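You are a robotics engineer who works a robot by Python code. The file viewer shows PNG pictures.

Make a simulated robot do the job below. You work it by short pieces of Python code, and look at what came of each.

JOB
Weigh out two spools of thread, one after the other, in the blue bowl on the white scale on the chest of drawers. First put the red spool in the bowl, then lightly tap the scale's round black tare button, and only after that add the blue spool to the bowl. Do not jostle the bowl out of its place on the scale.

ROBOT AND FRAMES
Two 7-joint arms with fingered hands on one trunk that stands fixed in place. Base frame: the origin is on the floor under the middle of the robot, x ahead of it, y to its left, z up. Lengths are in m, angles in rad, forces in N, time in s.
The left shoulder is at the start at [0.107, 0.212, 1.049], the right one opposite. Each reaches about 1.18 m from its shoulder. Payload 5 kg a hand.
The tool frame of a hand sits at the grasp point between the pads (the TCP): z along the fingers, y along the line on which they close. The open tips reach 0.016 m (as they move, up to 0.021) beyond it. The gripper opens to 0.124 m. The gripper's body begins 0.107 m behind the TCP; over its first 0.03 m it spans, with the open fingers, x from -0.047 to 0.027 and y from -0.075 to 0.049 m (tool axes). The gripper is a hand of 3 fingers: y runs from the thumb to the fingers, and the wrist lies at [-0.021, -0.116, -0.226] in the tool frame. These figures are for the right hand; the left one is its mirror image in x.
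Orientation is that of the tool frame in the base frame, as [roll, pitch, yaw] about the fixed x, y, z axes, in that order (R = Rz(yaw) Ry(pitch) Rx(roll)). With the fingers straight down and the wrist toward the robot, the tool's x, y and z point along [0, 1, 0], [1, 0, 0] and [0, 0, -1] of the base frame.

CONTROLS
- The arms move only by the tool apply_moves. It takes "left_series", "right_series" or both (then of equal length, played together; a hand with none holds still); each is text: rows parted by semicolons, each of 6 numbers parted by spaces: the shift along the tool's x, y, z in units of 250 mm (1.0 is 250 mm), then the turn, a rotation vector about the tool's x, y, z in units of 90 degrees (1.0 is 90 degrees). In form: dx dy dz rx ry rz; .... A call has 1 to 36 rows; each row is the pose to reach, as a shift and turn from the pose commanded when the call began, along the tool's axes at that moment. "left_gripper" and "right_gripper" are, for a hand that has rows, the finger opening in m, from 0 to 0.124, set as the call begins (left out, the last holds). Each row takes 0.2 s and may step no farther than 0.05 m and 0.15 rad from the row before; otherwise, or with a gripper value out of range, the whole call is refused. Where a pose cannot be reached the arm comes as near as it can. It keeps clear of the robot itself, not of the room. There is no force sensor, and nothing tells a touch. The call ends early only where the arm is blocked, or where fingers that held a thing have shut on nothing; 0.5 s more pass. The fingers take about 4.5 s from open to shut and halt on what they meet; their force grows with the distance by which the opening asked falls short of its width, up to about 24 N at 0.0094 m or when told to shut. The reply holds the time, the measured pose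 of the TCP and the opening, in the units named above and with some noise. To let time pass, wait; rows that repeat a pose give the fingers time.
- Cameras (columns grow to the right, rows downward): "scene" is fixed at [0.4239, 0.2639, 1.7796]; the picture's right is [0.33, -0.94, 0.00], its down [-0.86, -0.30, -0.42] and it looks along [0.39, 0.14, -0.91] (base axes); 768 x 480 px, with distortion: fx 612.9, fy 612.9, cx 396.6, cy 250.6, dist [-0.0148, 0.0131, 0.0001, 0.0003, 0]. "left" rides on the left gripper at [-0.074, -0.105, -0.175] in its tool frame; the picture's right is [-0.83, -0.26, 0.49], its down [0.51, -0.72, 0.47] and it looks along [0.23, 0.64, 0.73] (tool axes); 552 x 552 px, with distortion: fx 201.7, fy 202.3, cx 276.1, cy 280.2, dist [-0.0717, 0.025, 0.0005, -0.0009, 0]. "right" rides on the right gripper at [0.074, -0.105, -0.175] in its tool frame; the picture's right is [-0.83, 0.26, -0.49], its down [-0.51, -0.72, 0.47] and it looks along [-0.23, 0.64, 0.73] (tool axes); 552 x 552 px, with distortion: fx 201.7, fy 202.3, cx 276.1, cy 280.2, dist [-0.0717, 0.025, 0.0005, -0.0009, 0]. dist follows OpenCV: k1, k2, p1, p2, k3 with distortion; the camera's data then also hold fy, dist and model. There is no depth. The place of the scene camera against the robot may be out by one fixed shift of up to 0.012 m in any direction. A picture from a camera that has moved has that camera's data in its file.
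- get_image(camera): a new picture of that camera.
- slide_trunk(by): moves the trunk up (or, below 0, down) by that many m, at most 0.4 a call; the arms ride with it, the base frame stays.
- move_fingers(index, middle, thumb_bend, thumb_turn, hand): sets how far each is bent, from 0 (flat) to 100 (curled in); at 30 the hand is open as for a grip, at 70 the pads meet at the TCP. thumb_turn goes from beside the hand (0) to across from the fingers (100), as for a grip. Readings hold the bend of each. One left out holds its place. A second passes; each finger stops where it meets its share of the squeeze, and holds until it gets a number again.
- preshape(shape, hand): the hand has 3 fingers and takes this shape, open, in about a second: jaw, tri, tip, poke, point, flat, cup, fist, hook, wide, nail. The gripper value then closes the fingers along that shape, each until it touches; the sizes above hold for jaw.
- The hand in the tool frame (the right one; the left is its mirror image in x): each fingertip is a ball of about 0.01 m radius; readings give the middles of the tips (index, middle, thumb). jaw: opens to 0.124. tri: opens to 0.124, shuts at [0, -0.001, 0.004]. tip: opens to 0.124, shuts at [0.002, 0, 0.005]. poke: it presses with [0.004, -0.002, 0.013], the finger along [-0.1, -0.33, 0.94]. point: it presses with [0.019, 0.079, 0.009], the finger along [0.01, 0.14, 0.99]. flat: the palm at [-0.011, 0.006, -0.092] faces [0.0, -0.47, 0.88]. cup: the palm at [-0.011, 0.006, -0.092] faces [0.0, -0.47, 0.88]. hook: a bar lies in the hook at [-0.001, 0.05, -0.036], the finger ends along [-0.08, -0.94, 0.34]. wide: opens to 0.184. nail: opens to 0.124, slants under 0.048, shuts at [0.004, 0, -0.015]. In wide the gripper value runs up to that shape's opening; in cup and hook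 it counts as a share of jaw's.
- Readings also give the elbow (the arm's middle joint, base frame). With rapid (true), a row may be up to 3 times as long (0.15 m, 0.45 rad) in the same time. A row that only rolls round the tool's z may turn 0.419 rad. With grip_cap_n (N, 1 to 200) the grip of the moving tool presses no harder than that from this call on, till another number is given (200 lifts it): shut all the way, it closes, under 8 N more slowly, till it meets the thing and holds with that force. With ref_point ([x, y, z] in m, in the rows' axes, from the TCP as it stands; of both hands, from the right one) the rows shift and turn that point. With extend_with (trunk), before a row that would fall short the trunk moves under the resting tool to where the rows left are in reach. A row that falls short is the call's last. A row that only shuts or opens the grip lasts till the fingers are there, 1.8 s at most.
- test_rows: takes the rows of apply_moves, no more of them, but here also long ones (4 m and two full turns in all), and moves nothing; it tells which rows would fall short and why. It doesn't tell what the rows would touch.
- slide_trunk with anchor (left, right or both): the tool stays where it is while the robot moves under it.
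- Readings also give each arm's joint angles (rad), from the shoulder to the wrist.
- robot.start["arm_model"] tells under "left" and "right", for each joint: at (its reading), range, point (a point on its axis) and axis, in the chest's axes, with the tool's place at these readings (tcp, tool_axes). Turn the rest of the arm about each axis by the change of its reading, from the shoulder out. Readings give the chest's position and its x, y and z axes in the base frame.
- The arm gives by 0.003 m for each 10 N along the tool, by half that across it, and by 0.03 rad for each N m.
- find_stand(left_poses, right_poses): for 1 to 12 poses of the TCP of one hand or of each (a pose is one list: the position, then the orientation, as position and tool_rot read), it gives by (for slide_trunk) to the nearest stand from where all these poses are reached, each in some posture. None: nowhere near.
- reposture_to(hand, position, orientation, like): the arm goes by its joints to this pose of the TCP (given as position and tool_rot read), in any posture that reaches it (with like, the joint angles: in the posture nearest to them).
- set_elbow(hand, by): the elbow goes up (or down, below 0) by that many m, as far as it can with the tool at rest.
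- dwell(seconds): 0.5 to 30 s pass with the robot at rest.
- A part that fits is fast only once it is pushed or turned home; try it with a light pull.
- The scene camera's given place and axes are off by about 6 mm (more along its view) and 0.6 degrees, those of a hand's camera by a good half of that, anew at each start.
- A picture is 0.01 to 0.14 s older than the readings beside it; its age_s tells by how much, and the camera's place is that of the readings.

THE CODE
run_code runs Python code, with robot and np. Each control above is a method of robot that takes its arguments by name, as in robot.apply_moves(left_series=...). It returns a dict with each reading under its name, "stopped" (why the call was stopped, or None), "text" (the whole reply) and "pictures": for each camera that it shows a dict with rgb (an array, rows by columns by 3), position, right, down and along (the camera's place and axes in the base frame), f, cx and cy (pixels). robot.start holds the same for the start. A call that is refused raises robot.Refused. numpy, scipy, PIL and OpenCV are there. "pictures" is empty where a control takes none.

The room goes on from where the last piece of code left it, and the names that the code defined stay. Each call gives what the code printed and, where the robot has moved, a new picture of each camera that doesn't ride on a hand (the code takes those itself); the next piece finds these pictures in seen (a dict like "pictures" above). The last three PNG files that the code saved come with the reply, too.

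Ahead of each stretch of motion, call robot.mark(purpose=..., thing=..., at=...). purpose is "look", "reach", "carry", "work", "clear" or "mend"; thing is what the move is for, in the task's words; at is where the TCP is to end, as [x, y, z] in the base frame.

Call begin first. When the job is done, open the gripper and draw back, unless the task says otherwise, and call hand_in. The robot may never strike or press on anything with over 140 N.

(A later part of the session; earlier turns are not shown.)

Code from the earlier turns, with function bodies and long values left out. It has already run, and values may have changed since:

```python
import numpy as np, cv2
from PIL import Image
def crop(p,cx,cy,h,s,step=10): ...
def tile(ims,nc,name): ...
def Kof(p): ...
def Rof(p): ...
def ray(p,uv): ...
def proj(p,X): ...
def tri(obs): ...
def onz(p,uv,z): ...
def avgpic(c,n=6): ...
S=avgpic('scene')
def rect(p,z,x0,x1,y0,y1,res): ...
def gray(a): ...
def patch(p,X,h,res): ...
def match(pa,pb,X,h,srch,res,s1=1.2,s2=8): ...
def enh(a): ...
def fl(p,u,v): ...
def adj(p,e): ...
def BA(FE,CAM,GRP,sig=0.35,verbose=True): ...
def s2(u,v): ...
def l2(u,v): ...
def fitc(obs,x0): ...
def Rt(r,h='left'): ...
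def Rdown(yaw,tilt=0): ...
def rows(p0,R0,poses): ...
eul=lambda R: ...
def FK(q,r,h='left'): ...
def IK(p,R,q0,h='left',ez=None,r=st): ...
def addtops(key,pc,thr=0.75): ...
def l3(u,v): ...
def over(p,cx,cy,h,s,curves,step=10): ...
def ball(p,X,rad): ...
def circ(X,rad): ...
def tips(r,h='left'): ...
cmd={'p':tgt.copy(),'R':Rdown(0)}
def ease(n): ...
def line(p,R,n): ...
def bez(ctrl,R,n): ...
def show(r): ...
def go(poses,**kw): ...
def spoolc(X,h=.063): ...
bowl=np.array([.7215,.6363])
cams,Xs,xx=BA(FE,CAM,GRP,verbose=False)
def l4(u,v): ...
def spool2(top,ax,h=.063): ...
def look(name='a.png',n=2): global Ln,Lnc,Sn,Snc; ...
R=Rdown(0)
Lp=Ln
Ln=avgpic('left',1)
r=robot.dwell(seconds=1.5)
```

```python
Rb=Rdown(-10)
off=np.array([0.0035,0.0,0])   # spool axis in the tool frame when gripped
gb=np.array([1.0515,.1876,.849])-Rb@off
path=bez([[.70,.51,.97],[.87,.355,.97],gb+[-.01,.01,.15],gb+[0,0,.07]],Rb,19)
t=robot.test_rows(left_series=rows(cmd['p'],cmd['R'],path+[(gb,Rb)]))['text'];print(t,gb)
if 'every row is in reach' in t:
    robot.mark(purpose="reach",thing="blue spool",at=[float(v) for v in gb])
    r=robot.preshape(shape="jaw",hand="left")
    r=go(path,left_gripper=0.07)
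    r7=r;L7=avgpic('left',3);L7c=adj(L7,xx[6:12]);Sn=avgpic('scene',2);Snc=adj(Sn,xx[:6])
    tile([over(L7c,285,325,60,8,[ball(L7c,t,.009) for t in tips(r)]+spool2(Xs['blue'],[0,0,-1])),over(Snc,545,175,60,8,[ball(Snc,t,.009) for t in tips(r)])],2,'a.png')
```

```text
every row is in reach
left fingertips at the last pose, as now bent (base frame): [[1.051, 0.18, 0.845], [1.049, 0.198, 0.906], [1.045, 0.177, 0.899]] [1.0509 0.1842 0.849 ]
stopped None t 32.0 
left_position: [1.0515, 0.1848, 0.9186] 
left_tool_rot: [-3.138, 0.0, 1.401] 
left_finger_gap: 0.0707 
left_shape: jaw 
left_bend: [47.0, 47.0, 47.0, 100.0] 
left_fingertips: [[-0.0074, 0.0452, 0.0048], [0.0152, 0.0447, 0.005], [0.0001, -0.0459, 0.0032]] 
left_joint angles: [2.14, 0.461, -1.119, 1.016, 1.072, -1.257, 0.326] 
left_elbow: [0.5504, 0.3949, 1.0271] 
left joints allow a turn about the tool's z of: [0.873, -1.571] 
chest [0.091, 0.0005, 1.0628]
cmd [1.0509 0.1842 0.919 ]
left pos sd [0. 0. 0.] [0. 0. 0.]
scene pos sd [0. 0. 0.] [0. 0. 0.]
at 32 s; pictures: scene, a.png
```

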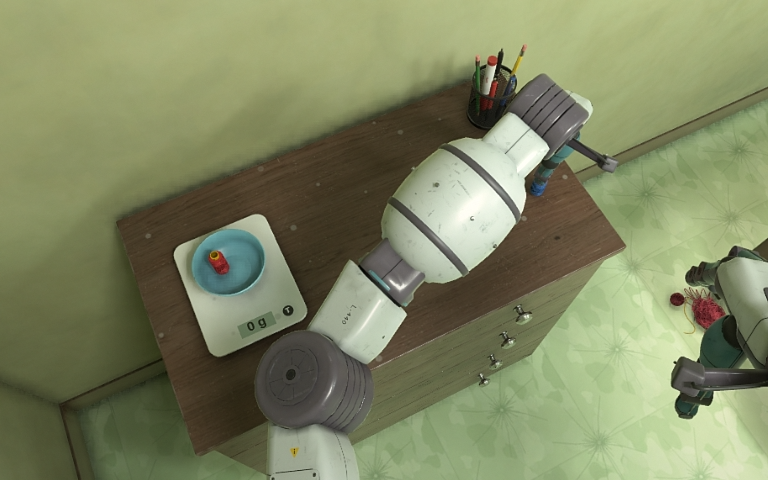

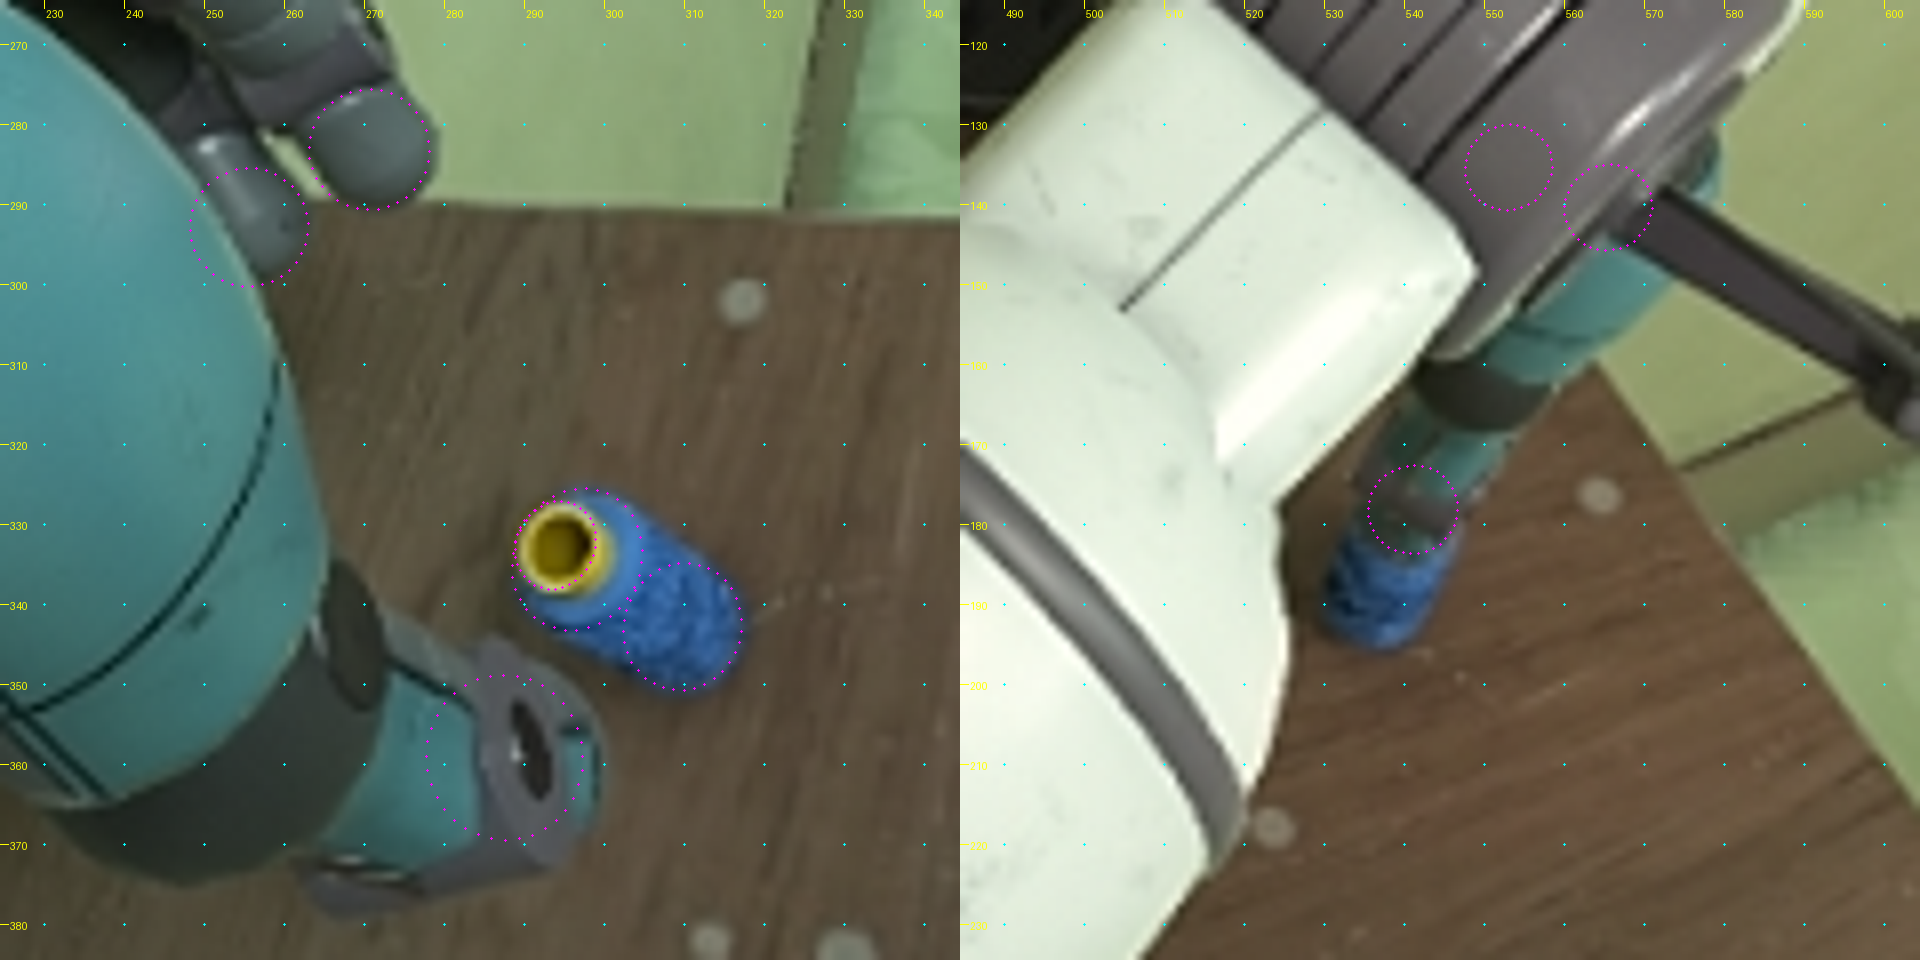

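```python
S7=Sn;S7c=Snc
print(onz(L7c,(294.6,332.9),.8622))
gb=np.array([1.0512,.1833,.8495])
r=go(line(gb,Rb,7),left_gripper=0.046)
L8=avgpic('left',2)
r=go([(cmd['p'],cmd['R'])],left_gripper=0.0,grip_cap_n=6)
r9=r;L9=avgpic('left',2)
tile([crop(L8,280,320,35,8),crop(L9,280,320,35,8),crop(S7,228,262,40,7)],3,'a.png')
```

```text
[1.0505 0.187  0.8622]
stopped None t 33.9 
left_position: [1.0515, 0.1836, 0.8494] 
left_tool_rot: [-3.139, 0.002, 1.393] 
left_finger_gap: 0.0473 
left_shape: jaw 
left_bend: [55.0, 55.0, 54.0, 100.0] 
left_fingertips: [[-0.0089, 0.0323, 0.005], [0.0155, 0.0328, 0.0046], [-0.0007, -0.034, 0.0026]] 
left_joint angles: [2.061, 0.475, -1.138, 1.038, 1.049, -1.178, 0.337] 
left_elbow: [0.5451, 0.3978, 0.9871] 
left joints allow a turn about the tool's z of: [0.873, -1.571] 
chest [0.0908, 0.0003, 1.0628]
cmd [1.0512 0.1833 0.8495]
left pos sd [0. 0. 0.] [0. 0. 0.]
stopped None t 36.4 
left_position: [1.0515, 0.1836, 0.8496] 
left_tool_rot: [-3.139, 0.002, 1.393] 
left_finger_gap: 0.015 
left_shape: jaw 
left_bend: [68.0, 67.0, 63.0, 100.0] 
left_fingertips: [[-0.0079, 0.0143, 0.004], [0.0158, 0.0143, 0.0058], [-0.0003, -0.0209, 0.0029]] 
left_joint angles: [2.061, 0.475, -1.138, 1.038, 1.049, -1.178, 0.337] 
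left_elbow: [0.5451, 0.3978, 0.9871] 
left joints allow a turn about the tool's z of: [0.873, -1.571] 
chest [0.0908, 0.0004, 1.0628]
cmd [1.0512 0.1833 0.8495]
left pos sd [0. 0. 0.] [0. 0. 0.]
at 36 s; pictures: scene, a.png
```

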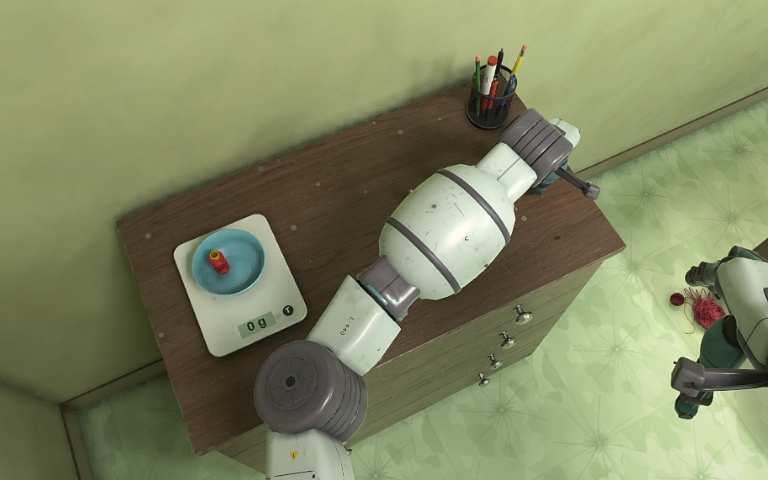

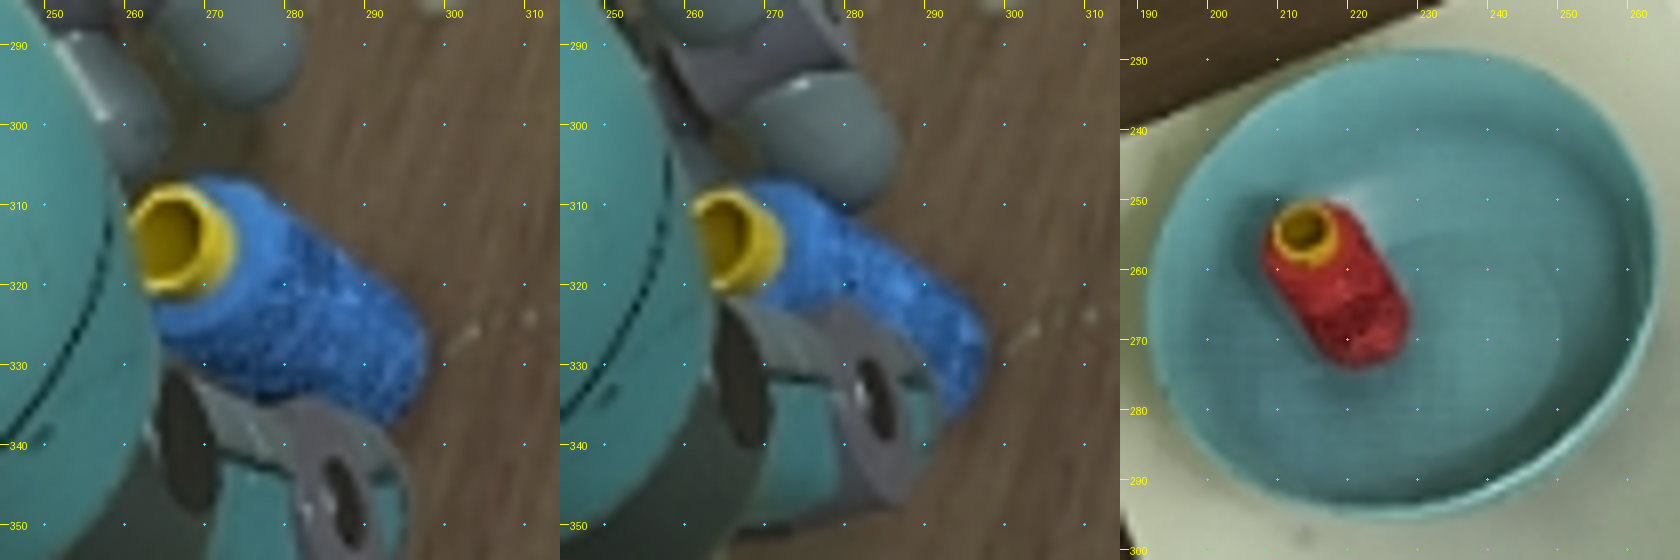

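```python
redb=onz(S7c,(213.4,254.3),.888);print('red in bowl',redb)
hb=np.array([.725,.6162,.915])
path=bez([gb+[0,0,.15],[1.0,.25,.99],[.76,.57,.98],hb+[0,0,.09],hb],Rdown(0,-1),23)
for p,_ in path: print(p,round(np.linalg.norm(p[:2]-bowl),3),round(np.linalg.norm(p[:2]-Xs['pink'][:2]),3))
t=robot.test_rows(left_series=rows(cmd['p'],cmd['R'],path))['text'];print(t)
assert all(p[2]-.05>.864+.012 for p,_ in path if .035<np.linalg.norm(p[:2]-bowl)<.09) and 'every row is in reach' in t
robot.mark(purpose="carry",thing="blue spool",at=[0.725,0.6162,0.874])
r=go(path)
r10=r;L10=avgpic('left',3);L10c=adj(L10,xx[6:12]);S10=avgpic('scene',3);S10c=adj(S10,xx[:6])
tile([crop(L10,280,320,35,10),crop(S10,230,255,28,12)],2,'a.png')
```

```text
red in bowl [0.7167 0.6537 0.888 ]
[1.0512 0.1833 0.8531] 0.56 0.181
[1.051  0.1836 0.8634] 0.56 0.181
[1.0501 0.1848 0.8798] 0.558 0.18
[1.0471 0.1886 0.9011] 0.554 0.175
[1.0397 0.1985 0.9246] 0.541 0.163
[1.0259 0.2167 0.9451] 0.518 0.14
[1.0071 0.2415 0.9596] 0.487 0.11
[0.9854 0.2703 0.9692] 0.451 0.075
[0.9619 0.3014 0.9756] 0.412 0.041
[0.9373 0.3341 0.9797] 0.371 0.027
[0.912  0.3677 0.9823] 0.329 0.057
[0.8865 0.4016 0.9838] 0.287 0.097
[0.8612 0.4352 0.9844] 0.245 0.138
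[0.8364 0.4681 0.9841] 0.204 0.179
[0.8127 0.4997 0.983 ] 0.164 0.218
[0.7903 0.5295 0.9808] 0.127 0.255
[0.7697 0.5568 0.9771] 0.093 0.289
[0.7515 0.581  0.9711] 0.063 0.319
[0.7368 0.6006 0.9607] 0.039 0.344
[0.7281 0.6121 0.9447] 0.025 0.358
[0.7255 0.6156 0.9289] 0.021 0.362
[0.725  0.6162 0.9186] 0.02 0.363
[0.725  0.6162 0.915 ] 0.02 0.363
every row is in reach
left fingertips at the last pose, as now bent (base frame): [[0.739, 0.608, 0.911], [0.739, 0.632, 0.91], [0.704, 0.616, 0.912]]
stopped None t 41.3 
left_position: [0.7236, 0.6169, 0.9142] 
left_tool_rot: [-3.123, 0.001, 1.569] 
left_finger_gap: 0.0134 
left_shape: jaw 
left_bend: [67.0, 68.0, 64.0, 100.0] 
left_fingertips: [[-0.0091, 0.0139, 0.0056], [0.0147, 0.0137, 0.0049], [-0.0003, -0.0205, 0.0042]] 
left_joint angles: [1.848, 1.475, -0.953, 1.679, 1.442, -1.192, 0.201] 
left_elbow: [0.184, 0.6837, 1.0413] 
left joints allow a turn about the tool's z of: [1.745, -2.967] 
chest [0.0916, -0.0004, 1.0628]
cmd [0.725  0.6162 0.915 ]
left pos sd [0. 0. 0.] [0. 0. 0.]
scene pos sd [0. 0. 0.] [0. 0. 0.]
at 41 s; pictures: scene, a.png
```

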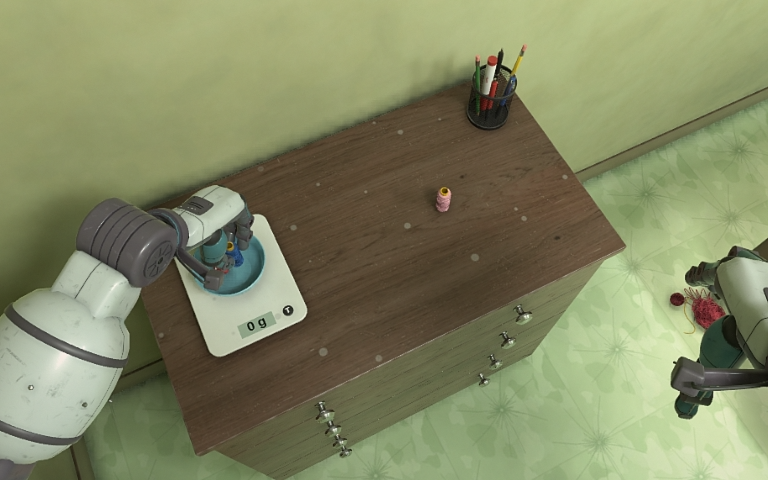

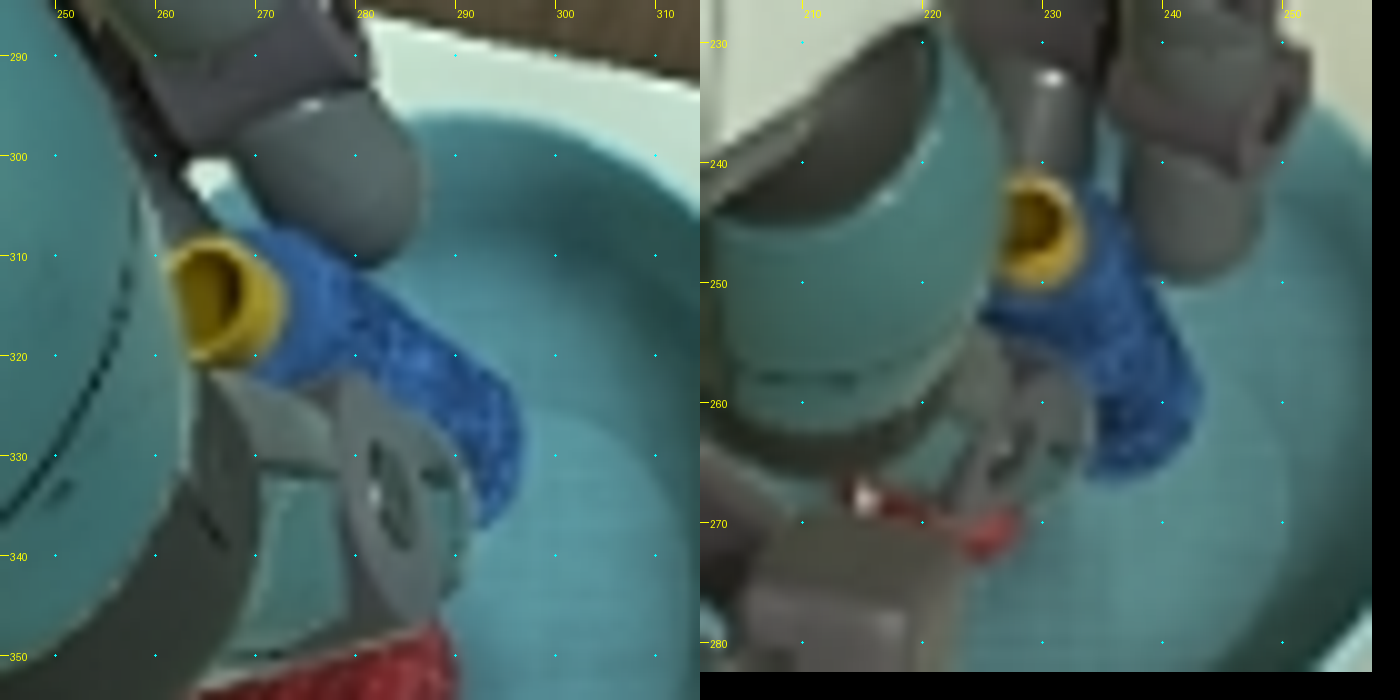

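```python
print(tri([(S10c,(228.6,244.8)),(L10c,(264.5,314.3))]))
r=go(line([.7252,.6162,.8741],Rdown(0,-1),8))
look()
```

```text
(array([0.7264, 0.6221, 0.9254]), [array([-0.2, -0.1]), array([ 0.3, -0.1])])
stopped None t 43.2 
left_position: [0.7256, 0.6161, 0.8753] 
left_tool_rot: [-3.123, 0.001, 1.569] 
left_finger_gap: 0.0134 
left_shape: jaw 
left_bend: [67.0, 68.0, 64.0, 100.0] 
left_fingertips: [[-0.0091, 0.0139, 0.0056], [0.0147, 0.0137, 0.0049], [-0.0003, -0.0205, 0.0042]] 
left_joint angles: [1.784, 1.489, -0.977, 1.691, 1.431, -1.103, 0.209] 
left_elbow: [0.1771, 0.6857, 1.038] 
left joints allow a turn about the tool's z of: [2.967, -2.967] 
chest [0.0916, -0.0006, 1.0628]
cmd [0.7252 0.6162 0.8741]
left pos sd [0. 0. 0.] [0. 0. 0.]
scene pos sd [0. 0. 0.] [0. 0. 0.]
at 43 s; pictures: scene, a.png
```

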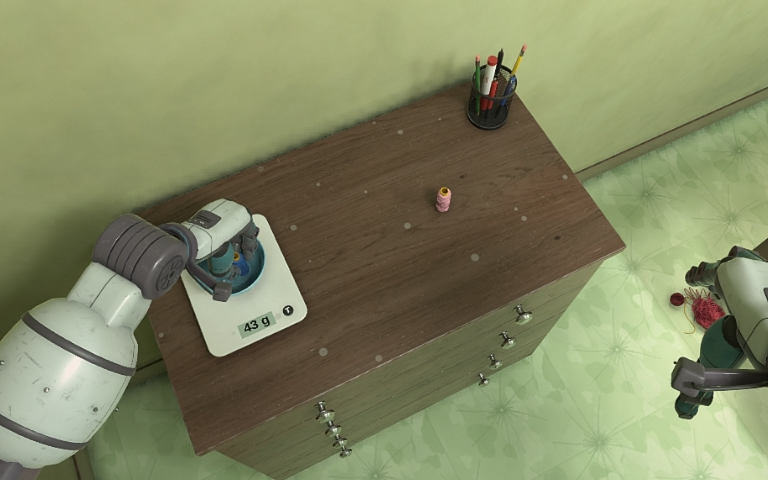

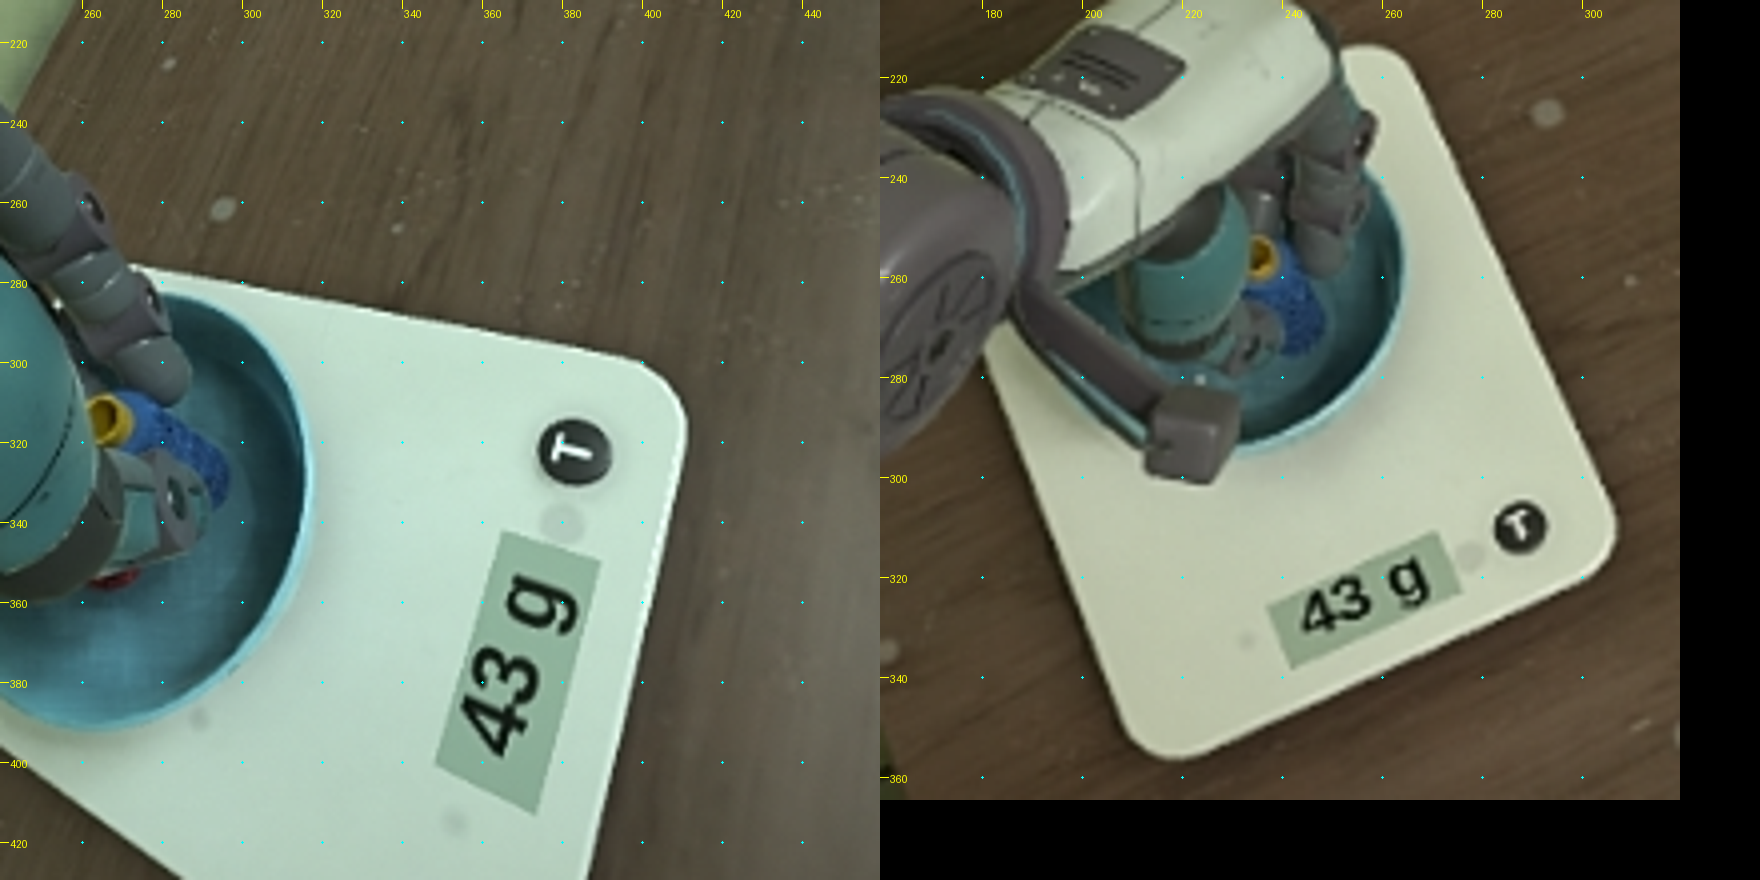

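```python
robot.mark(purpose="clear",thing="blue spool",at=[0.56,0.58,1.08])
r=go([(cmd['p'],cmd['R'])],left_gripper=0.041)
look()
```

```text
stopped None t 44.8 
left_position: [0.7257, 0.6161, 0.8751] 
left_tool_rot: [-3.123, 0.001, 1.569] 
left_finger_gap: 0.0404 
left_shape: jaw 
left_bend: [57.0, 57.0, 57.0, 100.0] 
left_fingertips: [[-0.0082, 0.0297, 0.0054], [0.0164, 0.03, 0.0043], [-0.0002, -0.0319, 0.0041]] 
left_joint angles: [1.784, 1.489, -0.977, 1.691, 1.431, -1.103, 0.209] 
left_elbow: [0.1771, 0.6857, 1.038] 
left joints allow a turn about the tool's z of: [2.967, -2.967] 
chest [0.0916, -0.0005, 1.0628]
cmd [0.7252 0.6162 0.8741]
left pos sd [0. 0. 0.] [0. 0. 0.]
scene pos sd [0. 0. 0.] [0. 0. 0.]
at 45 s; pictures: scene, a.png
```

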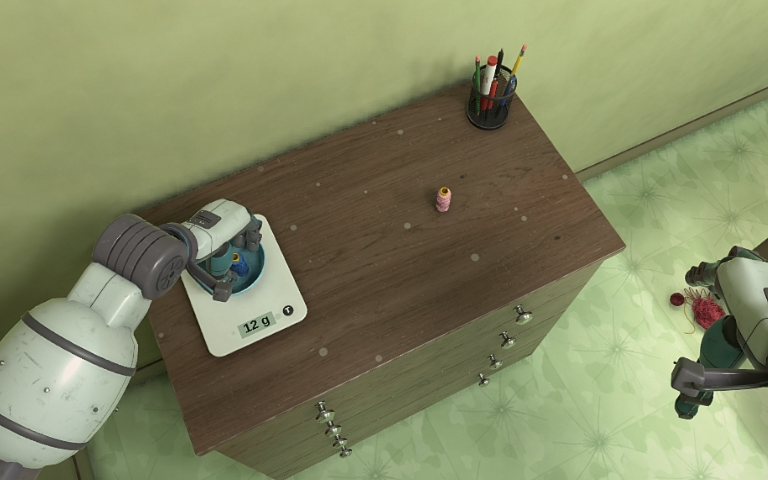

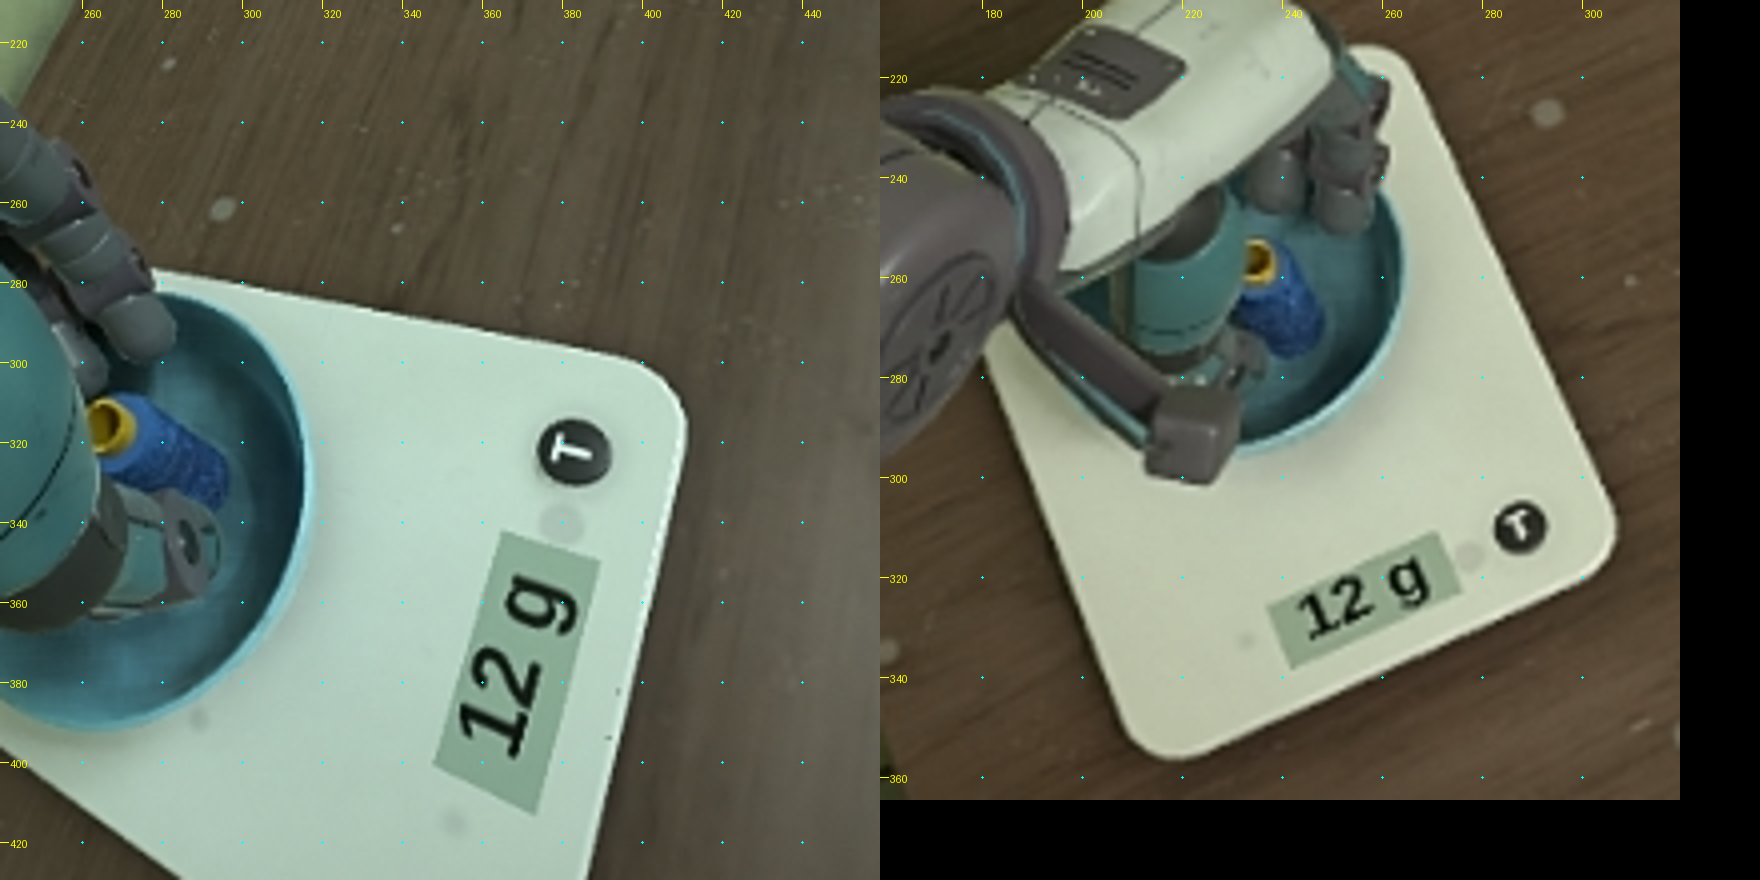

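```python
r=go(line([.7252,.6162,.945],Rdown(0,-1),5))
path=bez([[.72,.615,1.03],[.53,.60,1.09]],Rdown(0,0),12)
t=robot.test_rows(left_series=rows(cmd['p'],cmd['R'],path))['text'];print(t)
if 'every row is in reach' in t:
    robot.mark(purpose="clear",thing="blue spool",at=[0.53,0.60,1.09])
    r=go(path,left_gripper=0.124)
Sf=avgpic('scene',4);Lf=avgpic('left',2)
tile([crop(S,240,285,80,5,20),crop(Sf,240,285,80,5,20)],2,'a.png')
Image.fromarray(np.clip(np.abs(Sf['rgb'].astype(int)-S['rgb'])*3,0,255).astype(np.uint8)).resize((1152,720)).save('b.png')
```

```text
stopped None t 46.2 
left_position: [0.7257, 0.6164, 0.9451] 
left_tool_rot: [-3.123, 0.001, 1.569] 
left_finger_gap: 0.0404 
left_shape: jaw 
left_bend: [57.0, 57.0, 57.0, 100.0] 
left_fingertips: [[-0.0082, 0.0297, 0.0054], [0.0164, 0.03, 0.0043], [-0.0001, -0.0307, 0.0039]] 
left_joint angles: [1.913, 1.457, -0.96, 1.663, 1.447, -1.251, 0.194] 
left_elbow: [0.1913, 0.6845, 1.047] 
left joints allow a turn about the tool's z of: [1.745, -1.396] 
chest [0.0913, -0.0, 1.0623]
cmd [0.7252 0.6162 0.945 ]
every row is in reach
left fingertips at the last pose, as now bent (base frame): [[0.56, 0.591, 1.085], [0.56, 0.616, 1.085], [0.499, 0.6, 1.086]]
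stopped None t 49.0 
left_position: [0.5304, 0.5998, 1.0908] 
left_tool_rot: [3.14, 0.002, 1.569] 
left_finger_gap: 0.117 
left_shape: jaw 
left_bend: [30.0, 30.0, 34.0, 97.0] 
left_fingertips: [[-0.0085, 0.0714, 0.0035], [0.0165, 0.0717, 0.0045], [0.0002, -0.0725, 0.0022]] 
left_joint angles: [2.077, 1.775, -0.829, 1.95, 1.691, -1.468, 0.227] 
left_elbow: [0.0417, 0.6862, 1.0868] 
left joints allow a turn about the tool's z of: [1.571, -0.873] 
chest [0.0917, -0.0011, 1.0622]
cmd [0.53 0.6  1.09]
scene pos sd [0. 0. 0.] [0. 0. 0.]
left pos sd [0. 0. 0.] [0. 0. 0.]
at 50 s; pictures: scene, a.png, b.png
```

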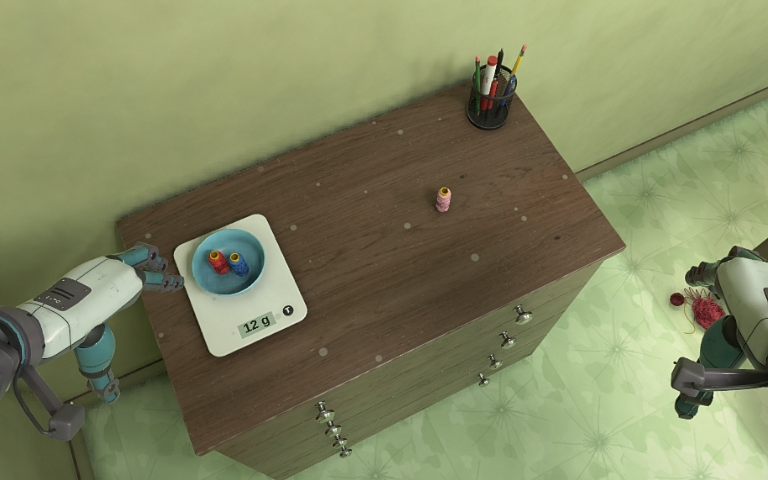

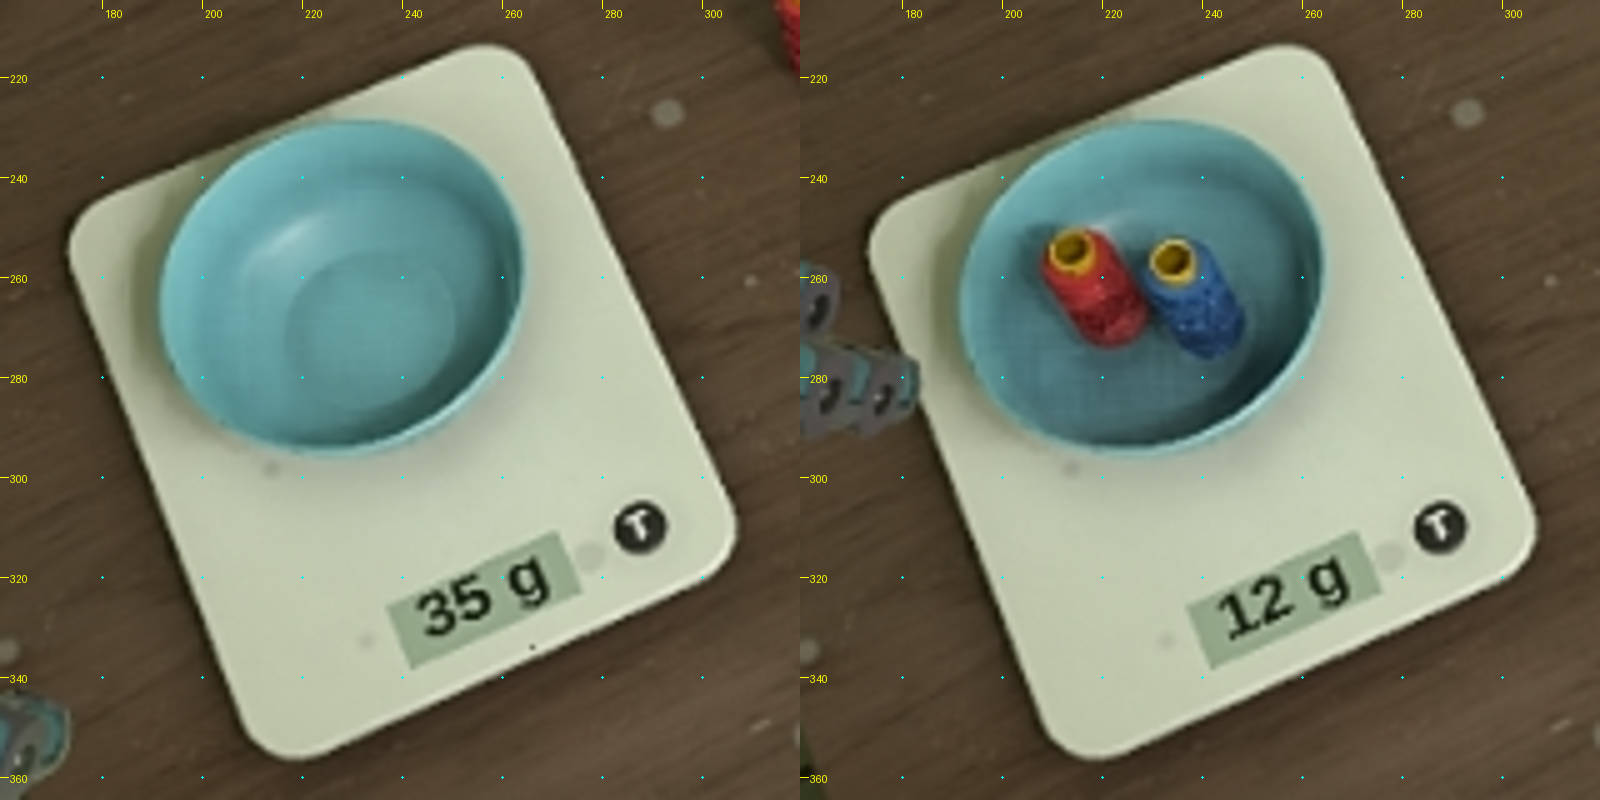

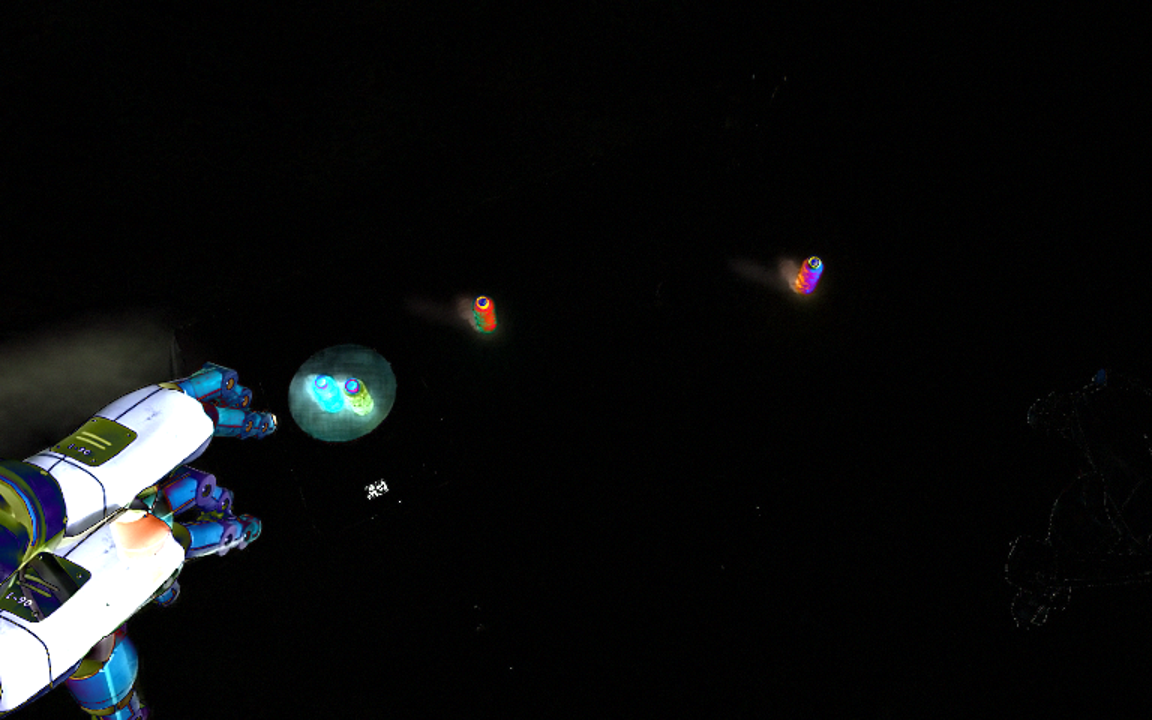

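Request:
hand_in()

```text
Handed in.
```

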